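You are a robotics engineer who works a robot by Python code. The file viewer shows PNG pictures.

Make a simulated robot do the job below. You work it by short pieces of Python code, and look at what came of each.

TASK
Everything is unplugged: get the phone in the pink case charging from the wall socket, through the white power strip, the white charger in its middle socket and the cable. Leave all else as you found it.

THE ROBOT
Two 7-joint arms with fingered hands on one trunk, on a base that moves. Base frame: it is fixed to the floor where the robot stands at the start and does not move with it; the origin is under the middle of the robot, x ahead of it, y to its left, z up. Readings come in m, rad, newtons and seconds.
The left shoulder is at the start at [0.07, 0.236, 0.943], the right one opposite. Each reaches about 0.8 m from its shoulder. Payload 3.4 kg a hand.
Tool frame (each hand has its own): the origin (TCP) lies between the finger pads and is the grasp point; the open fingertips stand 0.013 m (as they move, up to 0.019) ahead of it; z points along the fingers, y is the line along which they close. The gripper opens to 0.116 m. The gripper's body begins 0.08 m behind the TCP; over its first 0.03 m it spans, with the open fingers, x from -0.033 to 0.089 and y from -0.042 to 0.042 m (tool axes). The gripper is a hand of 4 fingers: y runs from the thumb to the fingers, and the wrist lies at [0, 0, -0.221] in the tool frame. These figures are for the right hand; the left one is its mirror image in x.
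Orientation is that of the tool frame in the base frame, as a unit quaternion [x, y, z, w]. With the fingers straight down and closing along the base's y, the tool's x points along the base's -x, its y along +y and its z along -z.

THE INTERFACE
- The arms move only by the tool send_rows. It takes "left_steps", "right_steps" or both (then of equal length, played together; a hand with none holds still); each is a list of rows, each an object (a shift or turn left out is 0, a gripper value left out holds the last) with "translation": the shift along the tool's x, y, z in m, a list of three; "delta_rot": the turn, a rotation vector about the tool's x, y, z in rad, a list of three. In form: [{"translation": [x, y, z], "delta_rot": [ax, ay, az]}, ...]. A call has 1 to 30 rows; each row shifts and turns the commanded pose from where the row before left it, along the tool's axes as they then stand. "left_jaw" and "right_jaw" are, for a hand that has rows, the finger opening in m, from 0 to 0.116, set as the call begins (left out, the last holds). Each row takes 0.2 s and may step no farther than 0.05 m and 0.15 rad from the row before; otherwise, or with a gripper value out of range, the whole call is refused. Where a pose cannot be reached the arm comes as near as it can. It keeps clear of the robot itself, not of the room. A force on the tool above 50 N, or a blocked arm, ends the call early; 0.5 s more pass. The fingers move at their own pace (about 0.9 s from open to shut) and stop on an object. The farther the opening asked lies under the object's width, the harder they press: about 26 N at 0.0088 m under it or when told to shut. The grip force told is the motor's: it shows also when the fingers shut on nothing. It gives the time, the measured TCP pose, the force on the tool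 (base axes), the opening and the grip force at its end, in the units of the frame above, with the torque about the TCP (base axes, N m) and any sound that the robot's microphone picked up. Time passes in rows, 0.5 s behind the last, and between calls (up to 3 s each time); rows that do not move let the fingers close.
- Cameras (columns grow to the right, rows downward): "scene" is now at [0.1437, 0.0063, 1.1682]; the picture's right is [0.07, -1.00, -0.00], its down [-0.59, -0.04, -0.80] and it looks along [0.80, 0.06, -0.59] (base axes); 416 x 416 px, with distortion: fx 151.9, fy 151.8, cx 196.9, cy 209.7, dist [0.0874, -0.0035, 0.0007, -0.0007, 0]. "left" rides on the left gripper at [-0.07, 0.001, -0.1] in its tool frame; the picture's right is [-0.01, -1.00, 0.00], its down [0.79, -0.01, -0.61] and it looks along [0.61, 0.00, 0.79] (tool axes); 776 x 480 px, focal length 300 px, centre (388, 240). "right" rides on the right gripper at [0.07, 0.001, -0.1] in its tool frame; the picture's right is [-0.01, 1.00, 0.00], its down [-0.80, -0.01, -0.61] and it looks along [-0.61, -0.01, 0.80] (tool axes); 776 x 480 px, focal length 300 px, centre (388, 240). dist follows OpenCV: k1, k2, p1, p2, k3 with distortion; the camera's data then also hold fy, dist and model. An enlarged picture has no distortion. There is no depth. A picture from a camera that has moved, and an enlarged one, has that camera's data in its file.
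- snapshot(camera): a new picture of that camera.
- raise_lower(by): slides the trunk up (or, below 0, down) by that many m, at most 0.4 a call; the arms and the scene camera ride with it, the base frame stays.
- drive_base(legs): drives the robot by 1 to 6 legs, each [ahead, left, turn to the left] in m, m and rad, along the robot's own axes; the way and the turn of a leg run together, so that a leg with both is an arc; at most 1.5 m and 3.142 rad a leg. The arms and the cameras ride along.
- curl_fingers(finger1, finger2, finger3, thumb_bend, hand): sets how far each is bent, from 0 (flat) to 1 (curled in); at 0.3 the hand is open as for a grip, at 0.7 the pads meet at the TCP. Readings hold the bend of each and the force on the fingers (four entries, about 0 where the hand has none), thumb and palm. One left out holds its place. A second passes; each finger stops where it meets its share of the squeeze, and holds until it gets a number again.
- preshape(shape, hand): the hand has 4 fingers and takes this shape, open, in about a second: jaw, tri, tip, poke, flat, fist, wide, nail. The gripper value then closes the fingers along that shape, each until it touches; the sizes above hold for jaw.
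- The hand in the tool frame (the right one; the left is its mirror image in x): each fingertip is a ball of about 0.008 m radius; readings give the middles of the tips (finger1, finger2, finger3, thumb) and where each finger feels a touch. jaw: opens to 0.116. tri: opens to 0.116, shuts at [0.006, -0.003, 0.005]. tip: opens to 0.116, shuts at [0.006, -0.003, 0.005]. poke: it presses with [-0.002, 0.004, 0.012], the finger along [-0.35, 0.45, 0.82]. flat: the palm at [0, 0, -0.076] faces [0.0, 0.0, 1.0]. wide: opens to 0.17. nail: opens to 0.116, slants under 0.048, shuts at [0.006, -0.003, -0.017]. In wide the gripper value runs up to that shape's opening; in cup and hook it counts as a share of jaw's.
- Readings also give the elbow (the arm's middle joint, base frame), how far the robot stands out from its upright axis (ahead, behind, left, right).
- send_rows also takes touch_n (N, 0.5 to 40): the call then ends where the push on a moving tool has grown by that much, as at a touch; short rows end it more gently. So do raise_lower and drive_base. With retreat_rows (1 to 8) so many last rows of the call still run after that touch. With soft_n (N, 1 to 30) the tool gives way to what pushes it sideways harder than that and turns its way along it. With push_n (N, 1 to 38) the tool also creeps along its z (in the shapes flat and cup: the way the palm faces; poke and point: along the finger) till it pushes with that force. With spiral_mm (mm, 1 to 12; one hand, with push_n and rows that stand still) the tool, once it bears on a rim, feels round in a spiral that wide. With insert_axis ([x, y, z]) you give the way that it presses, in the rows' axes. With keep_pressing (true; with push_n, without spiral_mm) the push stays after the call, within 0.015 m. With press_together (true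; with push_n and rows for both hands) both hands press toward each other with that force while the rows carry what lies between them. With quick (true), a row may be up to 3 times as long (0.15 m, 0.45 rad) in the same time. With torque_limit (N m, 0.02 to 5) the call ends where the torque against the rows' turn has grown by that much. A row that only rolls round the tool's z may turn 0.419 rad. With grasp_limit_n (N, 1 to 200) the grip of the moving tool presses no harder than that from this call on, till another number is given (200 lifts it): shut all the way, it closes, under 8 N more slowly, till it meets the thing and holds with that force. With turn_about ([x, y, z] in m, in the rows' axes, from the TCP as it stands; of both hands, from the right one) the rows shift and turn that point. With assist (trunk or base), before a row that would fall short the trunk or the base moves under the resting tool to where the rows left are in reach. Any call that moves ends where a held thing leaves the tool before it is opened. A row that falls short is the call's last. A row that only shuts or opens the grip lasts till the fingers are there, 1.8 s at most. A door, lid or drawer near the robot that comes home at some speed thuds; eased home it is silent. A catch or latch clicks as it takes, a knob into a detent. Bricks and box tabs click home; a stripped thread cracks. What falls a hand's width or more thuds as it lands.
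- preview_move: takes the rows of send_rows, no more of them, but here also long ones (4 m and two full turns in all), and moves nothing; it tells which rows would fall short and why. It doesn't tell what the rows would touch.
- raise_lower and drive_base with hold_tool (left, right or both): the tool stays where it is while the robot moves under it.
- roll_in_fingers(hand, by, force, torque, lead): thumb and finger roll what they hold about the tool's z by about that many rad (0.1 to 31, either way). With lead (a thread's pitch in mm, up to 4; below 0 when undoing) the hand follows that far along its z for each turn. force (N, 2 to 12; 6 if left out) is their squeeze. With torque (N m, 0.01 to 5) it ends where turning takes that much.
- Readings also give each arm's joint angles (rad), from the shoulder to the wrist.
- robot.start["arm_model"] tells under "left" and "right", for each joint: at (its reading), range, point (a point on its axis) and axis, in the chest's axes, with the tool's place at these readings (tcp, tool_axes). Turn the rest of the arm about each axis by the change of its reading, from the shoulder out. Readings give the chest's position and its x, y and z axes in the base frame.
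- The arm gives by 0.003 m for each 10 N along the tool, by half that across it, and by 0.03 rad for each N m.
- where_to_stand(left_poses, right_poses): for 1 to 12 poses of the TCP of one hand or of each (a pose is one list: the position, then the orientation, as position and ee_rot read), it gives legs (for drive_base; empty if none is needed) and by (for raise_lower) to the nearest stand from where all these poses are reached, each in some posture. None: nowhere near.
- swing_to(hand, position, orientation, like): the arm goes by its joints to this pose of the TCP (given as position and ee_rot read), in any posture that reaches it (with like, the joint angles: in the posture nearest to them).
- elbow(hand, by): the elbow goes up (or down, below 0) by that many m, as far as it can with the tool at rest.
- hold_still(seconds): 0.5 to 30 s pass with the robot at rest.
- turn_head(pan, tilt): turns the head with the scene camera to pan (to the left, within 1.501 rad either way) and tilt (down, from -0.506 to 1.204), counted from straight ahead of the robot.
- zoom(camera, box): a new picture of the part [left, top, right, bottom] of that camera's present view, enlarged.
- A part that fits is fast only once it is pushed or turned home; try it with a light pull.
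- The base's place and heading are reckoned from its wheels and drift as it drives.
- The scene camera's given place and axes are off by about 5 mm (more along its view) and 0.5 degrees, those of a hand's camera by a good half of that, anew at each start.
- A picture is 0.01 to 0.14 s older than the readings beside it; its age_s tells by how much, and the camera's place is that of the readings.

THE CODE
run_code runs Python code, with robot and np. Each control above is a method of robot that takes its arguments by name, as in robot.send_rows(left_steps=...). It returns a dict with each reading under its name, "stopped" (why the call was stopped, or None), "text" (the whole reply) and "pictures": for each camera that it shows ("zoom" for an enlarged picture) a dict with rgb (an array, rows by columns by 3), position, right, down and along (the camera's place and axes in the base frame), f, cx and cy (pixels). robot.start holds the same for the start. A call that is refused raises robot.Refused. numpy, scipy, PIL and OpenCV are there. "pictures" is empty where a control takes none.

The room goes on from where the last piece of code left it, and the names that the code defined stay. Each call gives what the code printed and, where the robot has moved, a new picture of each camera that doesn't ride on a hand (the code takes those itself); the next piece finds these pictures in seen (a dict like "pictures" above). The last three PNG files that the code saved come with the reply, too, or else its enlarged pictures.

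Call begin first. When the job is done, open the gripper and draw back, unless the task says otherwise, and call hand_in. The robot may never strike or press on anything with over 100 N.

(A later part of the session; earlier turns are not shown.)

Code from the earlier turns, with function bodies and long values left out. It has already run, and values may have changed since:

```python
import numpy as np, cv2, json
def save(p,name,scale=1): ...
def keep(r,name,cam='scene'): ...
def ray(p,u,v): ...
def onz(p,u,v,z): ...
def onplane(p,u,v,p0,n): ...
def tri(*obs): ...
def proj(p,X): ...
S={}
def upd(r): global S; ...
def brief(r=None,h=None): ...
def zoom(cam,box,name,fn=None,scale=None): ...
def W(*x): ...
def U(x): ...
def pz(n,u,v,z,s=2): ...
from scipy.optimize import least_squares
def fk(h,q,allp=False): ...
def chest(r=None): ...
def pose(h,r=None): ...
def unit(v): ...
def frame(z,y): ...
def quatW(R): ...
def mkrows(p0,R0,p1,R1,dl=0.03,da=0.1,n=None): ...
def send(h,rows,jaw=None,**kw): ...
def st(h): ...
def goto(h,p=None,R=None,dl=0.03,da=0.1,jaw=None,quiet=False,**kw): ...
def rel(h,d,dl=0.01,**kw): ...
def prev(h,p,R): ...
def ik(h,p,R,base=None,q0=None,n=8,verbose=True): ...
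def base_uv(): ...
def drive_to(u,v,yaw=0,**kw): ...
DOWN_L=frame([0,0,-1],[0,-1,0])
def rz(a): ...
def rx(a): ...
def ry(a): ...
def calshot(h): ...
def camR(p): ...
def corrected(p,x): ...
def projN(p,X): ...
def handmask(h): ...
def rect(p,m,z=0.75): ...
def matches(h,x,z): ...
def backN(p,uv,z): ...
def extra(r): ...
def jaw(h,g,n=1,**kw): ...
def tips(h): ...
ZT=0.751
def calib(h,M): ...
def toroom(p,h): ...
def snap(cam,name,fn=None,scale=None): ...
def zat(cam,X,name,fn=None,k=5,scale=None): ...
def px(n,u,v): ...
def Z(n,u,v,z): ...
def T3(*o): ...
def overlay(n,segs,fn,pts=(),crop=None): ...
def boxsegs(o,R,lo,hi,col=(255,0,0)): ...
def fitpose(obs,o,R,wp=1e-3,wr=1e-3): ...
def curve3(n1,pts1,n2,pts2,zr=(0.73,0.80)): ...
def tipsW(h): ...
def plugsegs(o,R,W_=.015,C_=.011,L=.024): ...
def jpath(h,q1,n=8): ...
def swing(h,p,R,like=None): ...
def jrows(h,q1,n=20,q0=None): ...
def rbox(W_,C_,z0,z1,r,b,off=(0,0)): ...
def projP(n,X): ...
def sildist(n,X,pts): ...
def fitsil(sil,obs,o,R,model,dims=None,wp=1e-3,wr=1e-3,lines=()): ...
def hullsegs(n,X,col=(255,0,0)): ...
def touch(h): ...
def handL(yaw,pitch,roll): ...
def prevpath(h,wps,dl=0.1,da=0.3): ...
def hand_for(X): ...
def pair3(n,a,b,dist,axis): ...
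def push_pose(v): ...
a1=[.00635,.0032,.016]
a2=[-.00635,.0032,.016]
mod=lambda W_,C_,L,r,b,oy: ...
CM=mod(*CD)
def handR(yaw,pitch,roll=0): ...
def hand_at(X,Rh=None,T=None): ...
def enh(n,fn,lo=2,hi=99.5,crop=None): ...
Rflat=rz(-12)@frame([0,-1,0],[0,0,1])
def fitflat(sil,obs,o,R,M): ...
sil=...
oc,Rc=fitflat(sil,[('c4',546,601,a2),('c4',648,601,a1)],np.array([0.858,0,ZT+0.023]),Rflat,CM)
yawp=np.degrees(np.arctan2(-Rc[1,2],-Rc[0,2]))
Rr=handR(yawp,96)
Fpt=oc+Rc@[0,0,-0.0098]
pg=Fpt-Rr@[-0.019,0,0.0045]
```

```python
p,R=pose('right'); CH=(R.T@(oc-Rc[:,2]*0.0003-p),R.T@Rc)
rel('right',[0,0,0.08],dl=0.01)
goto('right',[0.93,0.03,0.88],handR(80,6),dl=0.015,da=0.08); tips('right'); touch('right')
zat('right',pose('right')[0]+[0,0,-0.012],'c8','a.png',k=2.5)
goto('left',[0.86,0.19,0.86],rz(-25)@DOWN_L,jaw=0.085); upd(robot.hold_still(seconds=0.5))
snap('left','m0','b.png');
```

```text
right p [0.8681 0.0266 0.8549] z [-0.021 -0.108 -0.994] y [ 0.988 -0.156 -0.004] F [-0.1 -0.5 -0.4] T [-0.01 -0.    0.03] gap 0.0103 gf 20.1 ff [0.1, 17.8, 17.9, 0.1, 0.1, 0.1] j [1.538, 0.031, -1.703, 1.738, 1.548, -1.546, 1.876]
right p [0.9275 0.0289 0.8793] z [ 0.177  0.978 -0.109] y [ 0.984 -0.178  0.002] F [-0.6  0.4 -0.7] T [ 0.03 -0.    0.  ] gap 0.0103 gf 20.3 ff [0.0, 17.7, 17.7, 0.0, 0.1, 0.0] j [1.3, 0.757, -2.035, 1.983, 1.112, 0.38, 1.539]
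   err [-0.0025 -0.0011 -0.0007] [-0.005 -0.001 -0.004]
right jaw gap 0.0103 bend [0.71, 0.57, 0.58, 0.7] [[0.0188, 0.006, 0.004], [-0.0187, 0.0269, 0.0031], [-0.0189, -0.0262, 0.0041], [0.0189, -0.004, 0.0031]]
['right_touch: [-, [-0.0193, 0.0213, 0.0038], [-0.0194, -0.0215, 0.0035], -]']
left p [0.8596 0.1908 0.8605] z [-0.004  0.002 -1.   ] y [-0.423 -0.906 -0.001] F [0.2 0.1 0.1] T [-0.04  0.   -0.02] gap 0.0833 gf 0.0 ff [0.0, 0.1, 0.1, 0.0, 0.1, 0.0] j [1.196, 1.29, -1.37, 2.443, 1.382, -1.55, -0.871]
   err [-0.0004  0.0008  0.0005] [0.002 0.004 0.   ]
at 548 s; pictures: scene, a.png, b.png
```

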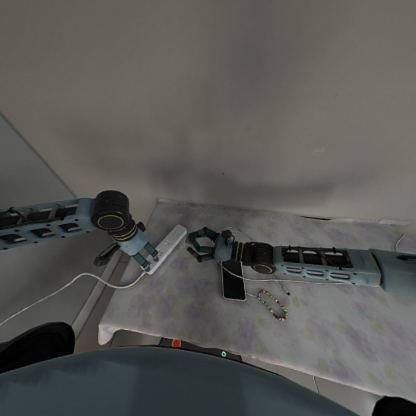

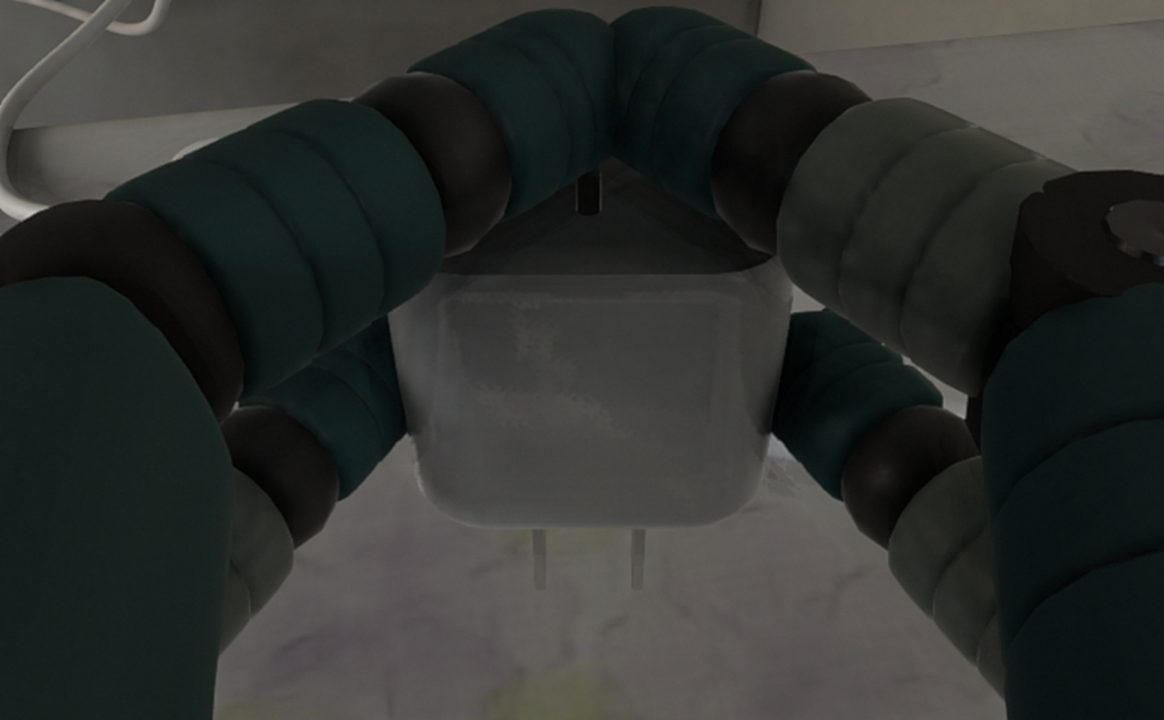

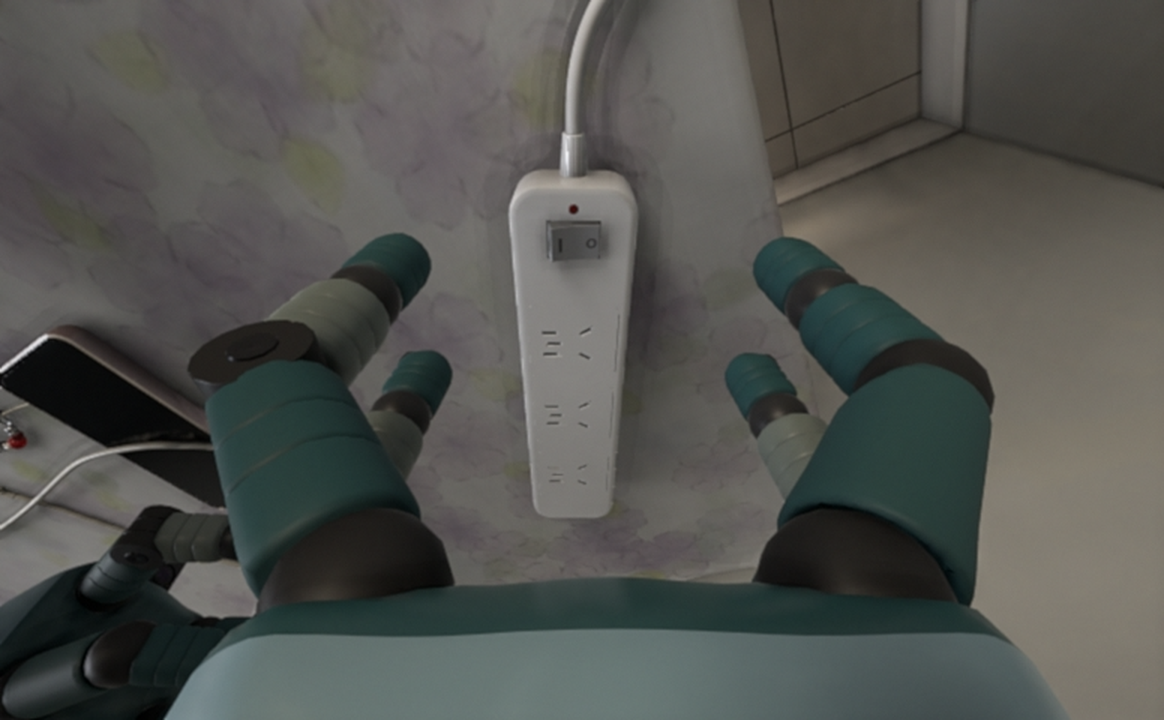

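```python
e0=Z('m0',573,176,0.779); e1=Z('m0',572,517,0.781); sy=np.degrees(np.arctan2(*(e1-e0)[[1,0]])); print(e0,e1,sy,np.linalg.norm(e1-e0),Z('m0',510,215,0.778),Z('m0',638,215,0.778),Z('m0',552,415,0.783))
Rl=rz(sy)@DOWN_L; ax=unit((e1-e0)*[1,1,0])
pg=e0+ax*0.021; pg[2]=0.766; pg=pg-Rl@[0.019,0,0.0045]
ik('left',pg,Rl,n=1)
goto('left',pg+[0,0,0.05],Rl,jaw=0.078,quiet=True)
goto('left',pg,Rl,dl=0.006,touch_n=3)
jaw('left',0.0,9,grasp_limit_n=6); jaw('left',0.0,3,grasp_limit_n=12); st('left'); tips('left'); touch('left')
snap('left','m0','b.png');
```

```text
[0.8382 0.1939 0.779 ] [1.0391 0.0989 0.781 ] -25.306246421000825 0.22220979269271676 [0.8416 0.1638 0.778 ] [0.8634 0.2115 0.778 ] [0.9457 0.1309 0.783 ]
  margin 0.14 [ 0.88  1.26 -1.4   2.37  1.07 -1.39 -0.88] elbow [0.69 0.45 1.06]
left p [0.84   0.1942 0.7714] z [ 0.001  0.004 -1.   ] y [-0.432 -0.902 -0.004] F [0.4 0.1 0.1] T [-0.04 -0.04  0.03] gap 0.079 gf 0.1 ff [0.1, 0.1, 0.1, 0.1, 0.1, 0.0] j [1.021, 1.276, -1.557, 2.393, 1.077, -1.353, -0.855]
   err [-0.      0.0011  0.0009] [ 0.004 -0.    -0.005]
left p [0.8386 0.1944 0.7734] z [-0.001  0.004 -1.   ] y [-0.432 -0.902 -0.003] F [0.5 0.9 3.4] T [ 0.05  0.09 -0.05] gap 0.0121 gf 12.0 ff [0.0, 10.6, 10.0, 0.0, 0.0, 0.1] j [1.023, 1.278, -1.555, 2.393, 1.079, -1.354, -0.857]
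left jaw gap 0.0121 bend [0.68, 0.53, 0.54, 0.7] [[-0.0195, 0.0109, 0.0059], [0.019, 0.0332, 0.0041], [0.0184, -0.0308, 0.0033], [-0.0188, -0.0056, 0.0061]]
['left_touch: [-, [0.0187, 0.0273, 0.0038], [0.0189, -0.0264, 0.0047], -]']
at 559 s; pictures: scene, b.png
```

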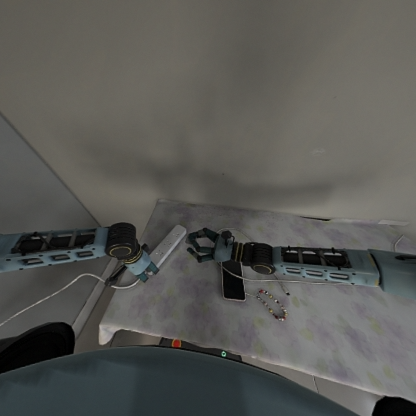

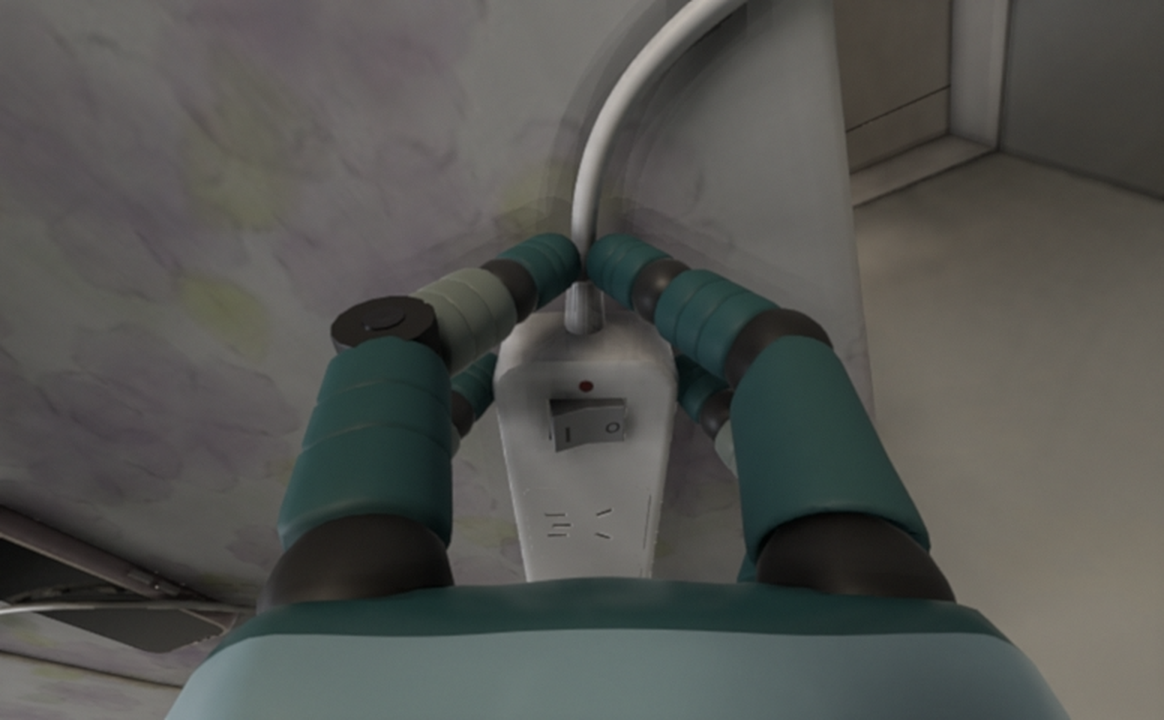

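```python
p,R=pose('left')
goto('left',p+[-0.004,-0.032,0.0],rz(18)@R,dl=0.002,da=0.02,touch_n=8); tips('left')
snap('left','m0','b.png'); zat('scene',[0.93,0.13,0.78],'c6','a.png',k=4);
```

```text
left p [0.836  0.1628 0.7731] z [-0.002  0.008 -1.   ] y [-0.137 -0.991 -0.008] F [-0.3  2.2  1.4] T [-0.    0.06 -0.01] gap 0.0121 gf 12.4 ff [0.1, 10.8, 11.0, 0.1, 0.1, 0.1] j [0.99, 1.155, -1.529, 2.393, 1.045, -1.424, -0.442]
   err [ 0.0014  0.0004 -0.0003] [ 0.004 -0.    -0.005]
left jaw gap 0.0121 bend [0.68, 0.53, 0.54, 0.7] [[-0.0195, 0.0109, 0.0059], [0.019, 0.0332, 0.0041], [0.0184, -0.0308, 0.0033], [-0.0188, -0.0056, 0.0061]]
at 566 s; pictures: scene, b.png, a.png
```

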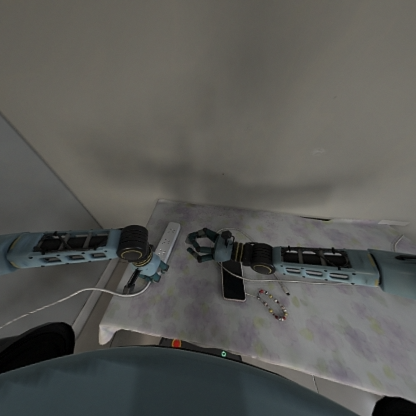

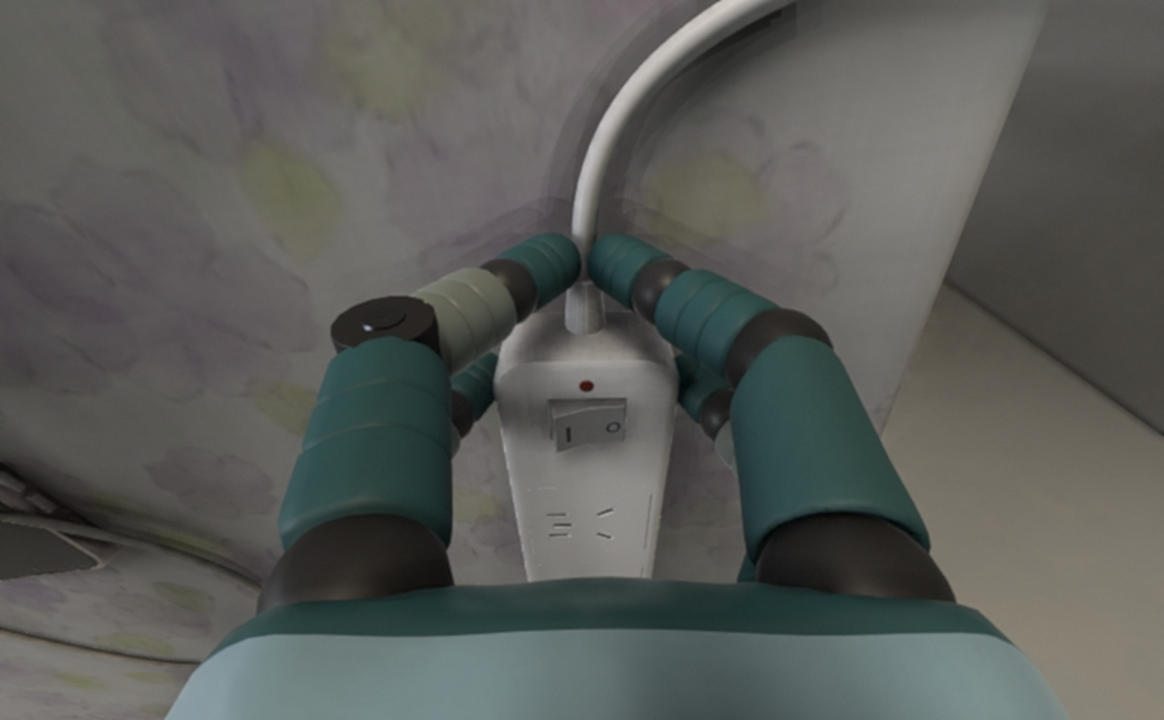

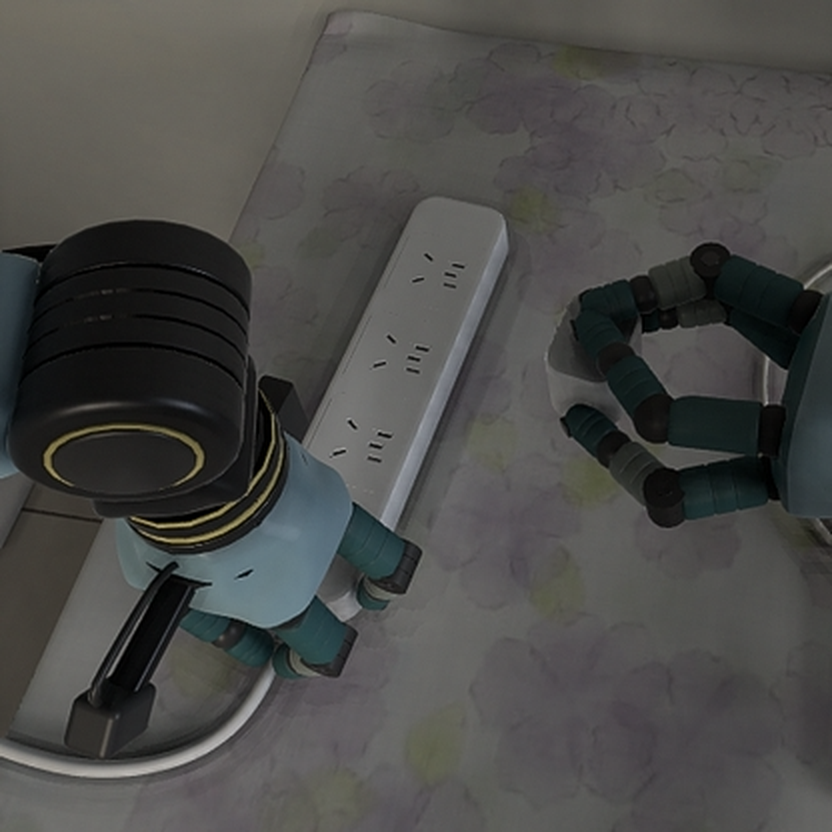

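```python
SYAW=-7.6; MID=np.array([0.958,0.1325,0.783])
RSt=frame([0,0,-1],rz(SYAW)@[0,-1,0]); Rh=RSt@CH[1].T; tipC=CH[0]+CH[1]@[0,0,.016]; print(Rh.round(3),tipC)
goto('right',hand_at(MID+[0,0,0.045],Rh,tipC),Rh,dl=0.012,touch_n=4,quiet=True)
goto('right',hand_at(MID+[0,0,0.012],Rh,tipC),Rh,dl=0.006,touch_n=2); upd(robot.hold_still(seconds=0.5)); print(U(S['right_elbow']))
zat('right',MID+[0,0,0.008],'c7',None,k=3.5); enh('c7','a.png',lo=10,hi=97); zat('scene',[0.93,0.08,0.78],'c6','b.png',k=3);
```

```text
[[ 0.009  0.992  0.128]
 [ 0.109 -0.129  0.986]
 [ 0.994  0.005 -0.11 ]] [-0.0459 -0.0011  0.0048]
right p [0.9612 0.1318 0.8416] z [ 0.126  0.986 -0.109] y [ 0.992 -0.126  0.006] F [-0.1 -0.6 -0.2] T [-0.02 -0.    0.02] gap 0.0103 gf 20.1 ff [0.0, 17.7, 17.7, 0.1, 0.0, 0.1] j [1.218, 0.33, -1.995, 1.548, 1.093, 0.412, 1.655]
   err [ 0.0024 -0.0008  0.0005] [ 0.    -0.001  0.002]
[ 0.8607 -0.3358  1.0267]
at 577 s; pictures: scene, a.png, b.png
```

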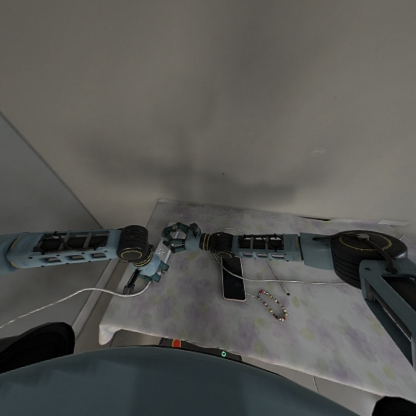

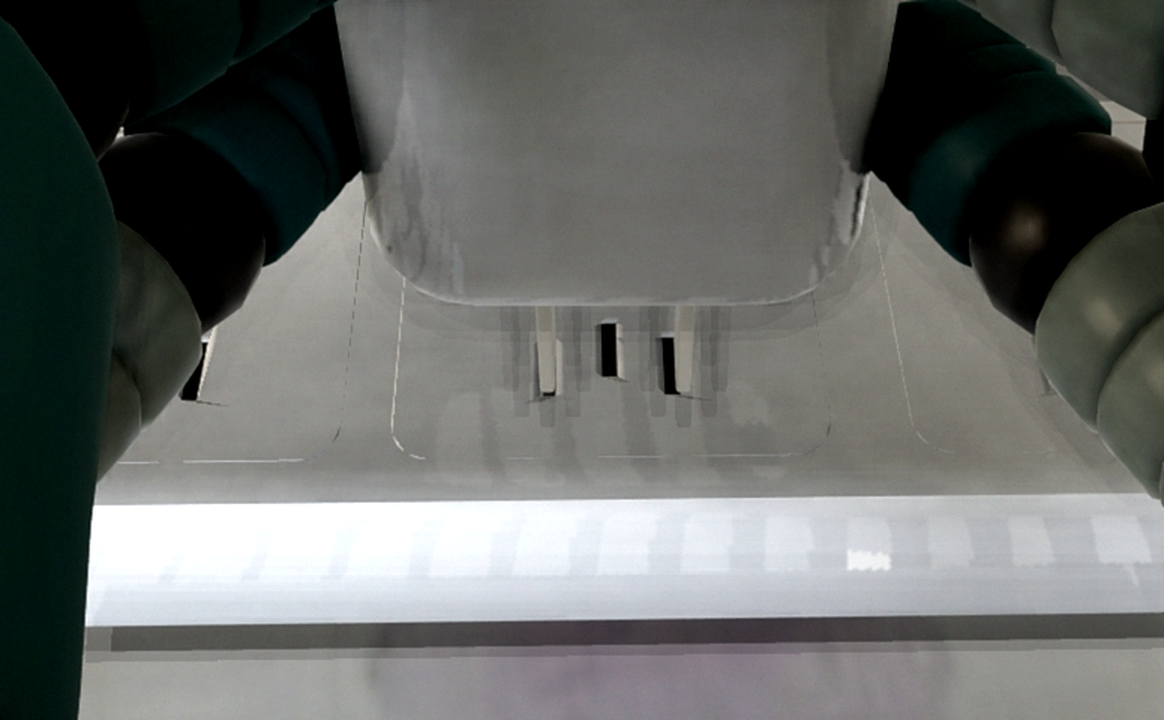

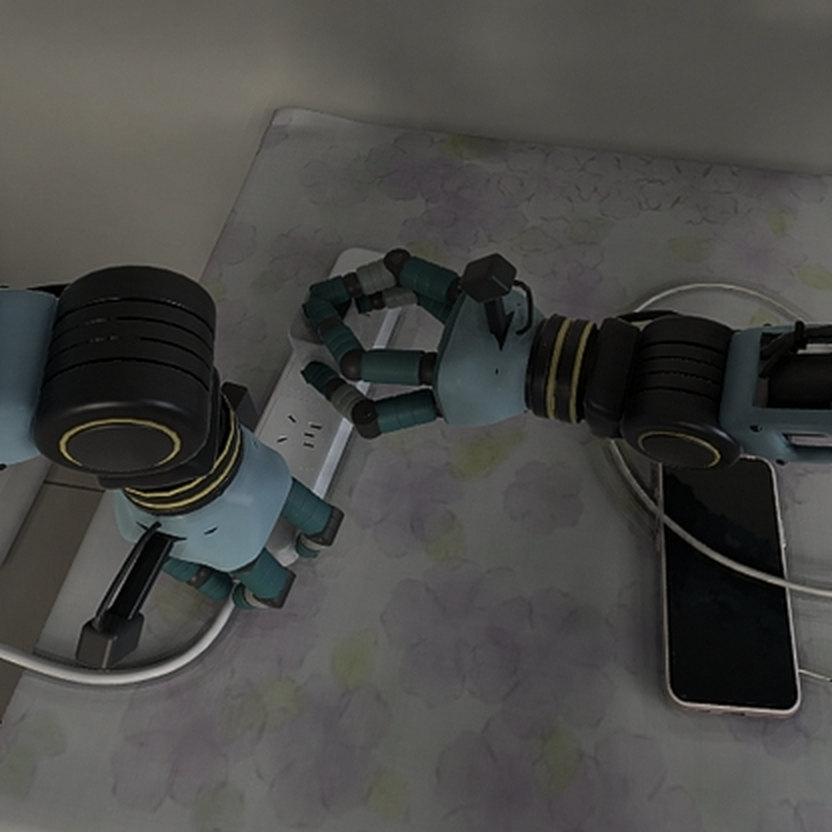

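```python
e=Z('c7',1150,493,0.781)-Z('c7',100,505,0.781); print('strip yaw',np.degrees(np.arctan2(e[1],e[0])))
e=Z('c7',750,305,0.812)-Z('c7',480,304.5,0.812); print('charger yaw',np.degrees(np.arctan2(e[1],e[0])))
sl=np.mean([Z('c7',548,396,0.783),Z('c7',671,394,0.783)],0); print(sl,pair3('c7',(548,396),(671,394),.0127,RSt[:,0]))
p,R=pose('right'); zt=(p+R@tipC)[2]
pt=np.mean([Z('c7',548,392,zt),Z('c7',684,392,zt)],0); print(pt,pair3('c7',(548,392),(684,392),.0127,RSt[:,0]),p+R@(tipC+CH[1]@[0,.0032,0]))
```

```text
strip yaw -6.435111192205017
charger yaw -7.264060185928968
[0.9608 0.1333 0.783 ] [0.9612 0.1362 0.7783]
[0.9602 0.1256 0.7957] [0.9606 0.1279 0.792 ] [0.9602 0.1284 0.7957]
at 577 s; pictures: none, as the robot has not moved
```

```python
SYAW=-6.5; RSt=frame([0,0,-1],rz(SYAW)@[0,-1,0])
p,R=pose('right'); Rh=rz(0.8)@R; tip=p+R@tipC+np.array([0.0006,0.0077,0])+RSt[:,1]*0.002; tip[2]=0.7875
goto('right',hand_at(tip,Rh,tipC),Rh,dl=0.003,touch_n=2)
rel('right',[0,0,-0.012],dl=0.0006,touch_n=1.5); upd(robot.hold_still(seconds=0.5)); st('right')
zat('right',[0.961,0.137,0.785],'c7',None,k=6); enh('c7','a.png',lo=5,hi=97)
```

```text
right p [0.961  0.1382 0.8335] z [ 0.109  0.988 -0.11 ] y [ 0.994 -0.109  0.005] F [-0.4 -0.2 -0.7] T [0.   0.   0.02] gap 0.0103 gf 20.3 ff [0.0, 17.7, 17.6, 0.1, 0.0, 0.0] j [1.225, 0.288, -2.028, 1.492, 1.066, 0.449, 1.703]
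   err [-0.0008  0.0007 -0.0001] [-0.001  0.002  0.003]
STOPPED: stopped in row 7 (right hand): the force on the tool changed by as much as was asked; the commanded pose now lies on the row's line, as far along as the tool got
  >> stopped in row 7 (right hand): the force on the tool changed by as much as was asked; the commanded pose now lies on the row's line, as far along as the tool got
right p [0.9612 0.1395 0.8303] z [ 0.109  0.988 -0.11 ] y [ 0.994 -0.109  0.005] F [-0.1  1.5 -0.1] T [ 0.   -0.01 -0.09] gap 0.0103 gf 20.5 ff [0.0, 17.8, 17.8, 0.0, 0.0, 0.0] j [1.22, 0.283, -2.03, 1.482, 1.063, 0.452, 1.705]
right p [0.9612 0.1395 0.8303] z [ 0.109  0.988 -0.11 ] y [ 0.994 -0.109  0.005] F [ 0.6  0.2 -0.1] T [-0.01 -0.01  0.02] gap 0.0103 gf 19.9 ff [0.0, 17.7, 17.9, 0.0, 0.1, 0.1] j [1.22, 0.283, -2.03, 1.482, 1.063, 0.452, 1.705]
at 583 s; pictures: scene, a.png
```

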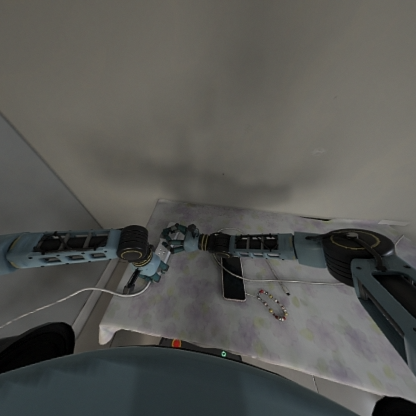

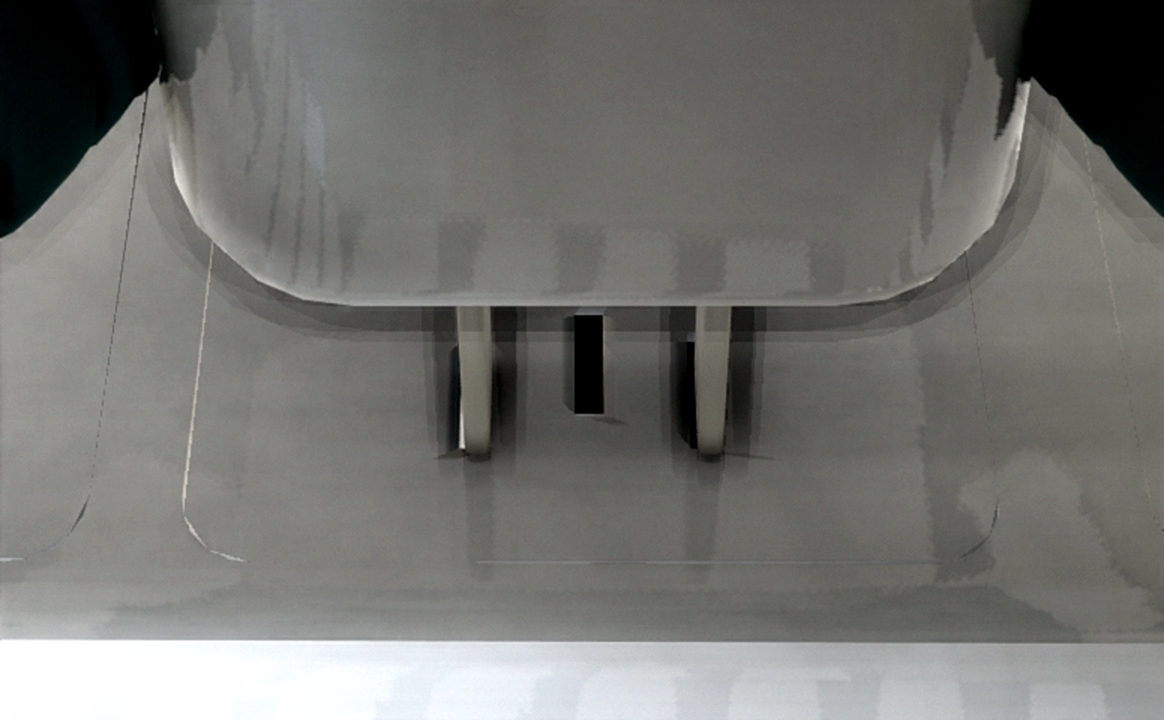

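```python
z0=0.8303
rel('right',[0,0,0.001]); rel('right',-RSt[:,0]*0.0003-RSt[:,1]*0.0008); upd(robot.hold_still(seconds=0.5))
zat('right',[0.961,0.137,0.785],'c7',None,k=6); enh('c7','a.png',lo=5,hi=97)
rel('right',[0,0,-0.006],dl=0.0005,touch_n=4); print('depth',z0-pose('right')[0][2])
zat('right',[0.961,0.137,0.785],'c8',None,k=6); enh('c8','b.png',lo=5,hi=97)
```

```text
right p [0.9601 0.1393 0.8317] z [ 0.109  0.988 -0.11 ] y [ 0.994 -0.109  0.005] F [-0.4  0.2 -0.3] T [-0.03  0.    0.03] gap 0.0103 gf 20.7 ff [0.0, 17.8, 17.8, 0.1, 0.0, 0.0] j [1.22, 0.283, -2.026, 1.485, 1.065, 0.447, 1.703]
right p [0.9602 0.1392 0.8317] z [ 0.109  0.988 -0.11 ] y [ 0.994 -0.109  0.005] F [-0.1 -0.4 -0.9] T [-0.02  0.01 -0.02] gap 0.0103 gf 19.9 ff [0.0, 17.7, 17.8, 0.0, 0.0, 0.0] j [1.22, 0.283, -2.026, 1.485, 1.065, 0.447, 1.703]
right p [0.9601 0.1399 0.8257] z [ 0.106  0.988 -0.109] y [ 0.994 -0.106  0.005] F [-1.3 -0.6  2.6] T [ 0.    0.   -0.02] gap 0.0103 gf 19.5 ff [0.0, 17.8, 18.3, 0.0, 0.1, 0.0] j [1.21, 0.271, -2.033, 1.461, 1.058, 0.461, 1.709]
depth 0.0046000000000000485
at 592 s; pictures: scene, a.png, b.png
```

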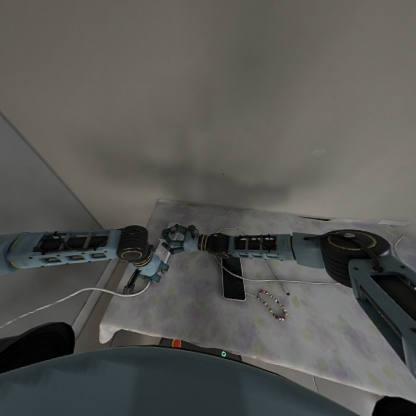

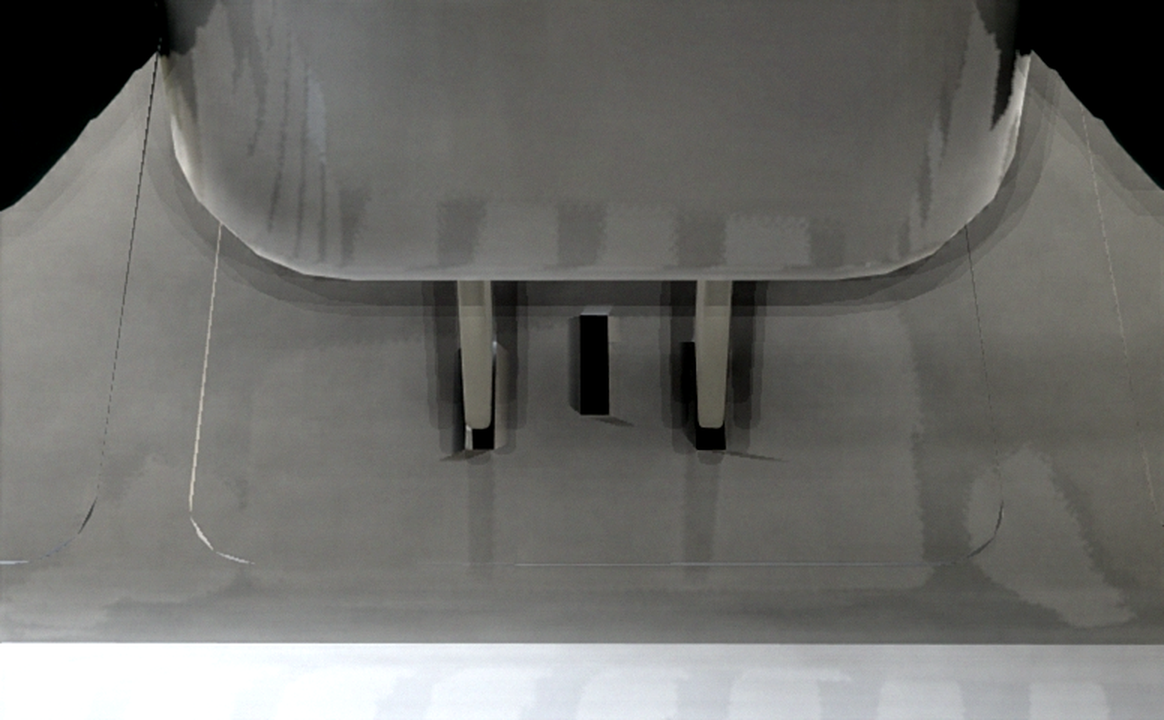

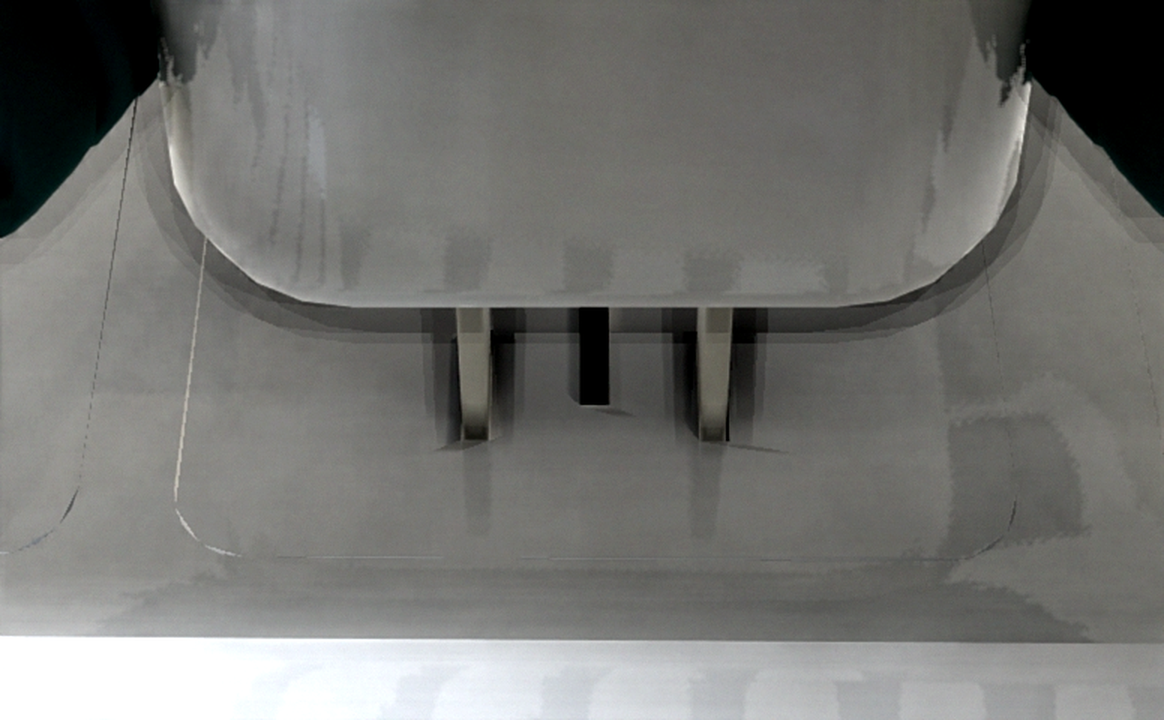

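```python
rel('right',[0,0,-0.012],dl=0.0007,touch_n=10); print('depth',z0-pose('right')[0][2]); touch('right'); st('left')
zat('right',pose('right')[0]+[0,0,-0.02],'c8','b.png',k=2.5)
```

```text
STOPPED: stopped in row 16 (right hand): the force on the tool changed by as much as was asked; the commanded pose now lies on the row's line, as far along as the tool got
  >> stopped in row 16 (right hand): the force on the tool changed by as much as was asked; the commanded pose now lies on the row's line, as far along as the tool got
right p [0.9621 0.1403 0.8216] z [ 0.11   0.989 -0.103] y [ 0.994 -0.11   0.007] F [ 0.2 -0.8  3.4] T [0.01 0.01 0.01] gap 0.0103 gf 19.8 ff [0.1, 19.3, 19.2, 0.0, 0.0, 0.0] j [1.196, 0.257, -2.039, 1.431, 1.042, 0.485, 1.719]
depth 0.008700000000000041
['right_touch: [-, [-0.0177, 0.0217, 0.0047], [-0.0193, -0.0215, 0.0036], -]']
left p [0.8353 0.1617 0.7721] z [-0.     0.008 -1.   ] y [-0.139 -0.99  -0.008] F [-1.6 -0.3  1.8] T [ 0.01  0.   -0.08] gap 0.0125 gf 12.1 ff [0.0, 10.7, 9.6, 0.1, 0.0, 0.1] j [0.99, 1.154, -1.529, 2.395, 1.045, -1.424, -0.442]
at 598 s; pictures: scene, b.png
```

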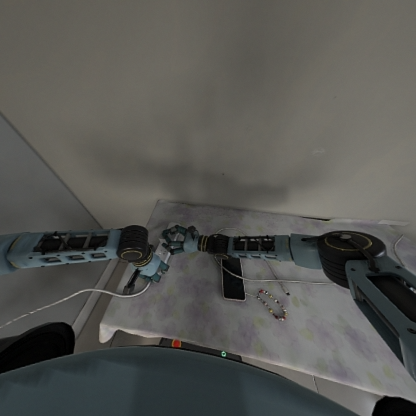

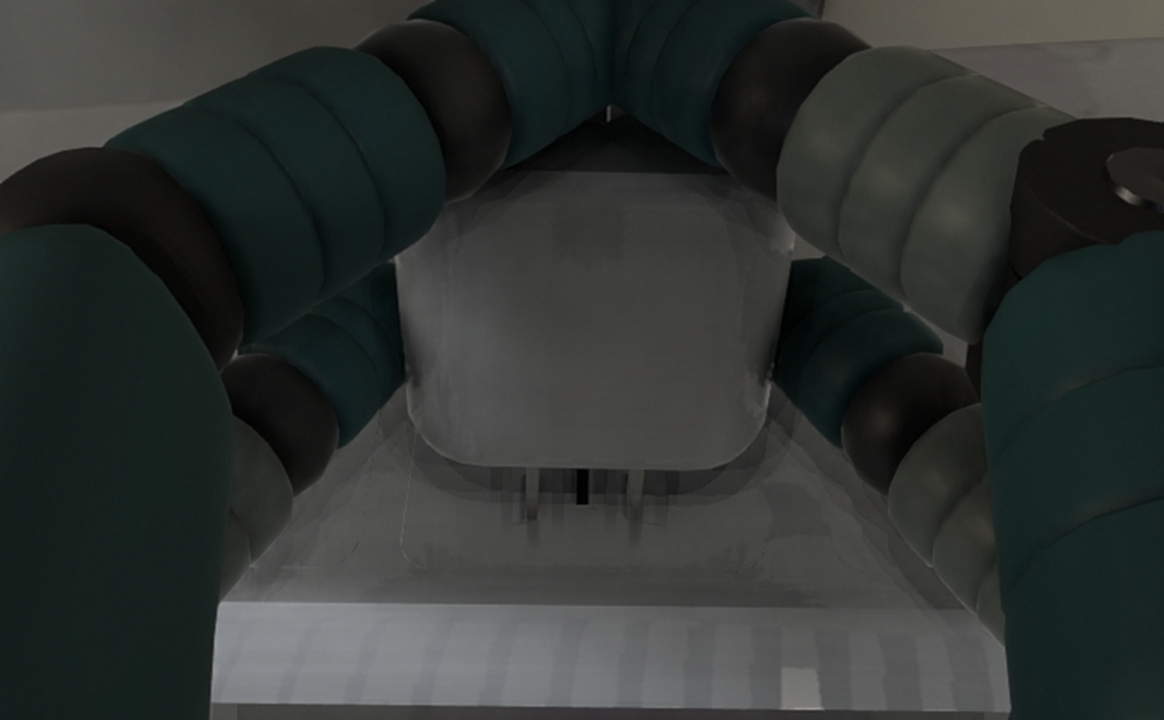

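```python
print(pose('right')); print(pose('left'))
print(touch('right')); print(touch('left'))
snap('right','r','r.png'); snap('left','l','l.png'); snap('scene','s','s.png')
```

```text
(array([0.9621, 0.1403, 0.8216]), array([[ 0.0048,  0.9939,  0.11  ],
       [ 0.1031, -0.1099,  0.9886],
       [ 0.9947,  0.0066, -0.103 ]]))
(array([0.8353, 0.1617, 0.7721]), array([[ 0.9903, -0.1392, -0.0002],
       [-0.1392, -0.9902,  0.008 ],
       [-0.0013, -0.0079, -1.    ]]))
['right_touch: [-, [-0.0177, 0.0217, 0.0047], [-0.0193, -0.0215, 0.0036], -]']
None
['left_touch: [-, [0.0177, 0.0286, 0.0037], [0.0192, -0.0256, 0.0039], -]']
None
at 598 s; pictures: r.png, l.png, s.png
```

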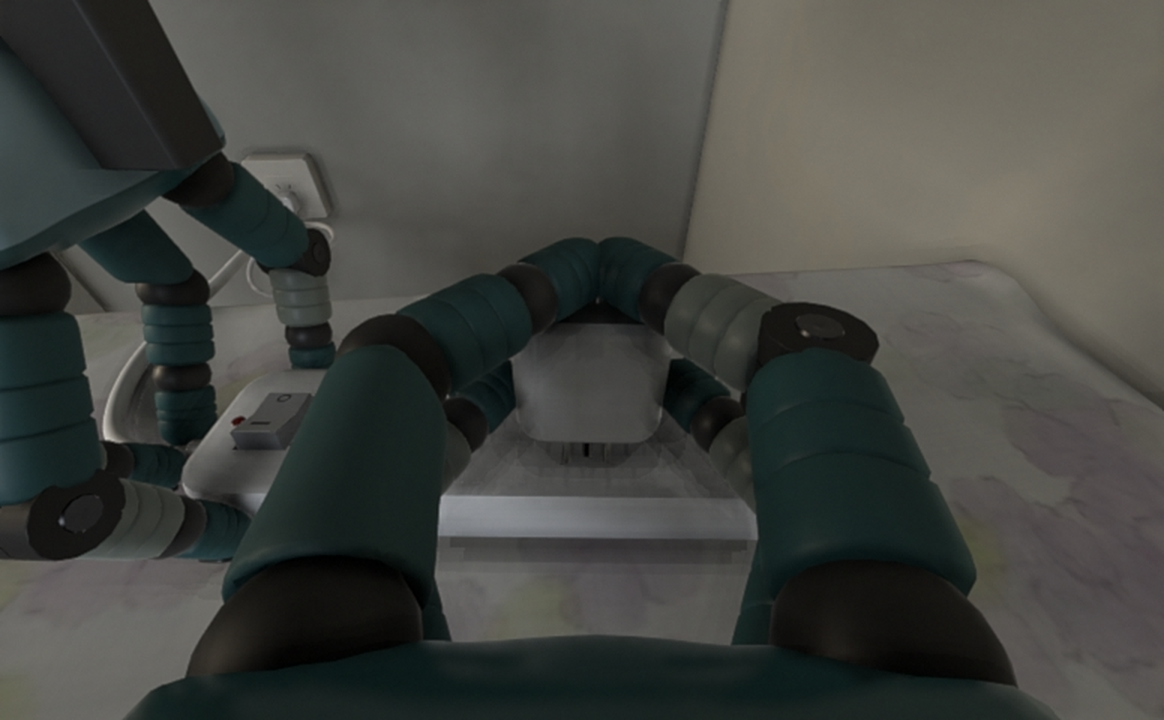

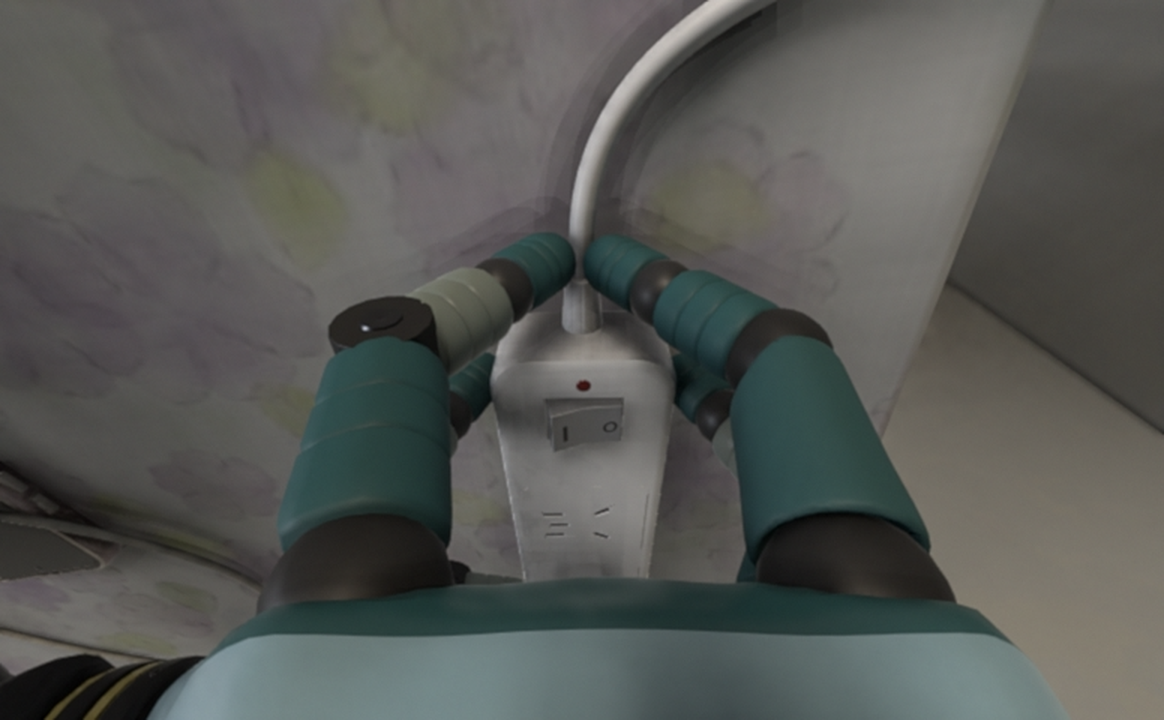

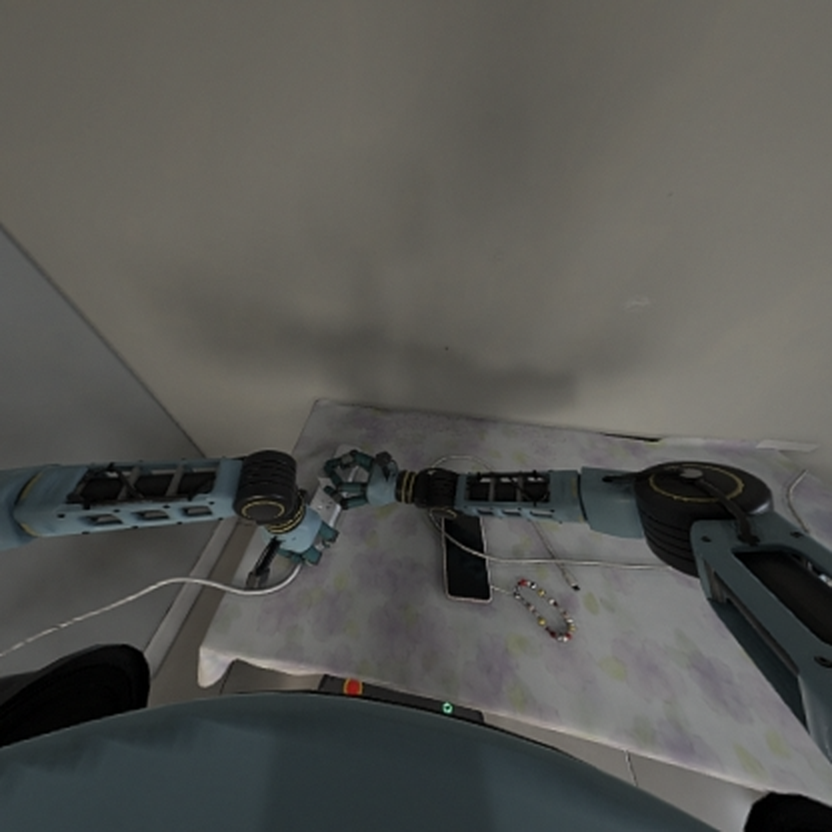

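```python
zat('right',(0.961,0.139,0.795),'z0','z0.png',k=4)
enh('z0','z0.png',10,140)
st('right')
r=rel('right',(0,0,-0.008),dl=0.002,touch_n=16)
touch('right')
zat('right',(0.961,0.139,0.795),'z1','z1.png',k=4)
enh('z1','z1.png',10,140)
```

```text
Traceback (most recent call last):
  File "code112", line 2, in <module>
    enh('z0','z0.png',10,140)
    ~~~^^^^^^^^^^^^^^^^^^^^^^
  File "code92", line 2, in enh
    a=P[n]['rgb'].astype(float); g=a.mean(-1); l,h=np.percentile(g,[lo,hi]); b=np.clip((a-l)/(h-l),0,1)*255
                                                   ~~~~~~~~~~~~~^^^^^^^^^^^
ValueError: Percentiles must be in the range [0, 100]
at 598 s; pictures: z0.png
```

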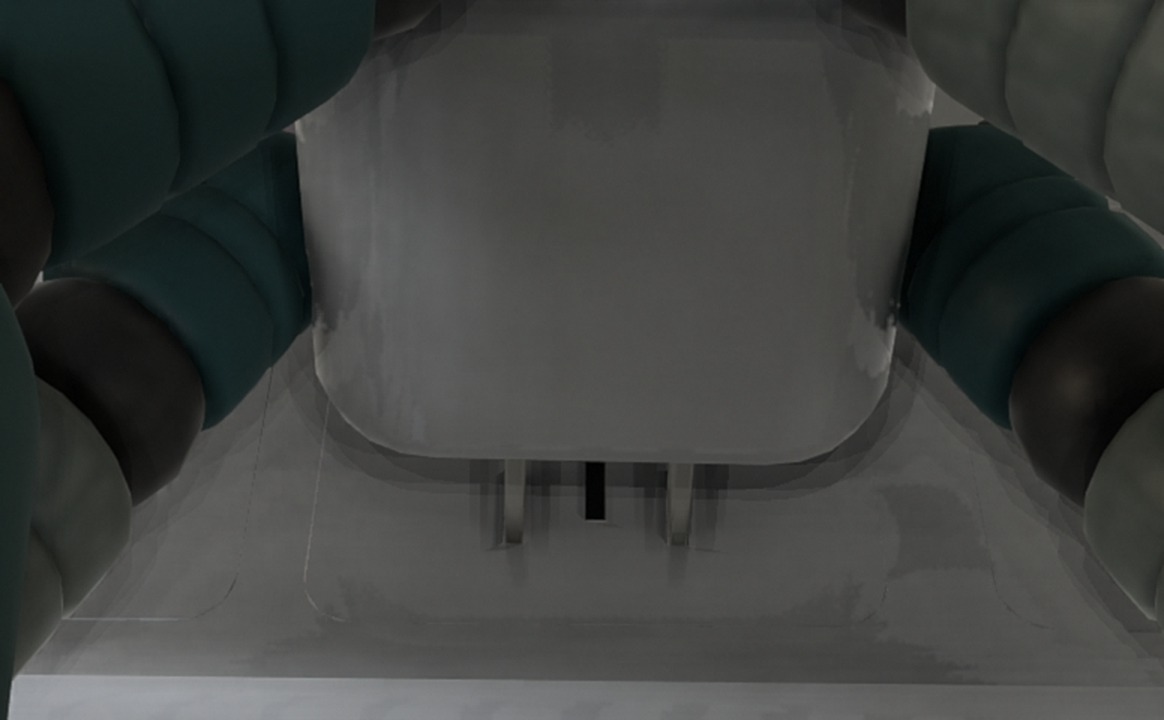

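```python
st('right')
r=rel('right',(0,0,-0.008),dl=0.002,touch_n=16)
touch('right')
zat('right',(0.961,0.139,0.795),'z1','z1.png',k=4)
snap('right','r','r.png')
```

```text
right p [0.9621 0.1403 0.8216] z [ 0.11   0.989 -0.103] y [ 0.994 -0.11   0.007] F [ 0.2 -0.8  3.4] T [0.01 0.01 0.01] gap 0.0103 gf 19.8 ff [0.1, 19.3, 19.2, 0.0, 0.0, 0.0] j [1.196, 0.257, -2.039, 1.431, 1.042, 0.485, 1.719]
STOPPED: stopped in row 4 (right hand): the force on the tool changed by as much as was asked; the commanded pose now lies on the row's line, as far along as the tool got
  >> stopped in row 4 (right hand): the force on the tool changed by as much as was asked; the commanded pose now lies on the row's line, as far along as the tool got
right p [0.9599 0.1407 0.8202] z [ 0.106  0.989 -0.101] y [ 0.994 -0.106  0.008] F [0.5 0.2 5.3] T [-0.01 -0.01  0.02] gap 0.0103 gf 20.3 ff [0.1, 19.3, 19.1, 0.0, 0.1, 0.0] j [1.192, 0.257, -2.037, 1.429, 1.038, 0.485, 1.719]
['right_touch: [-, [-0.018, 0.0226, 0.0042], [-0.0195, -0.0215, 0.0034], -]']
at 600 s; pictures: scene, z1.png, r.png
```

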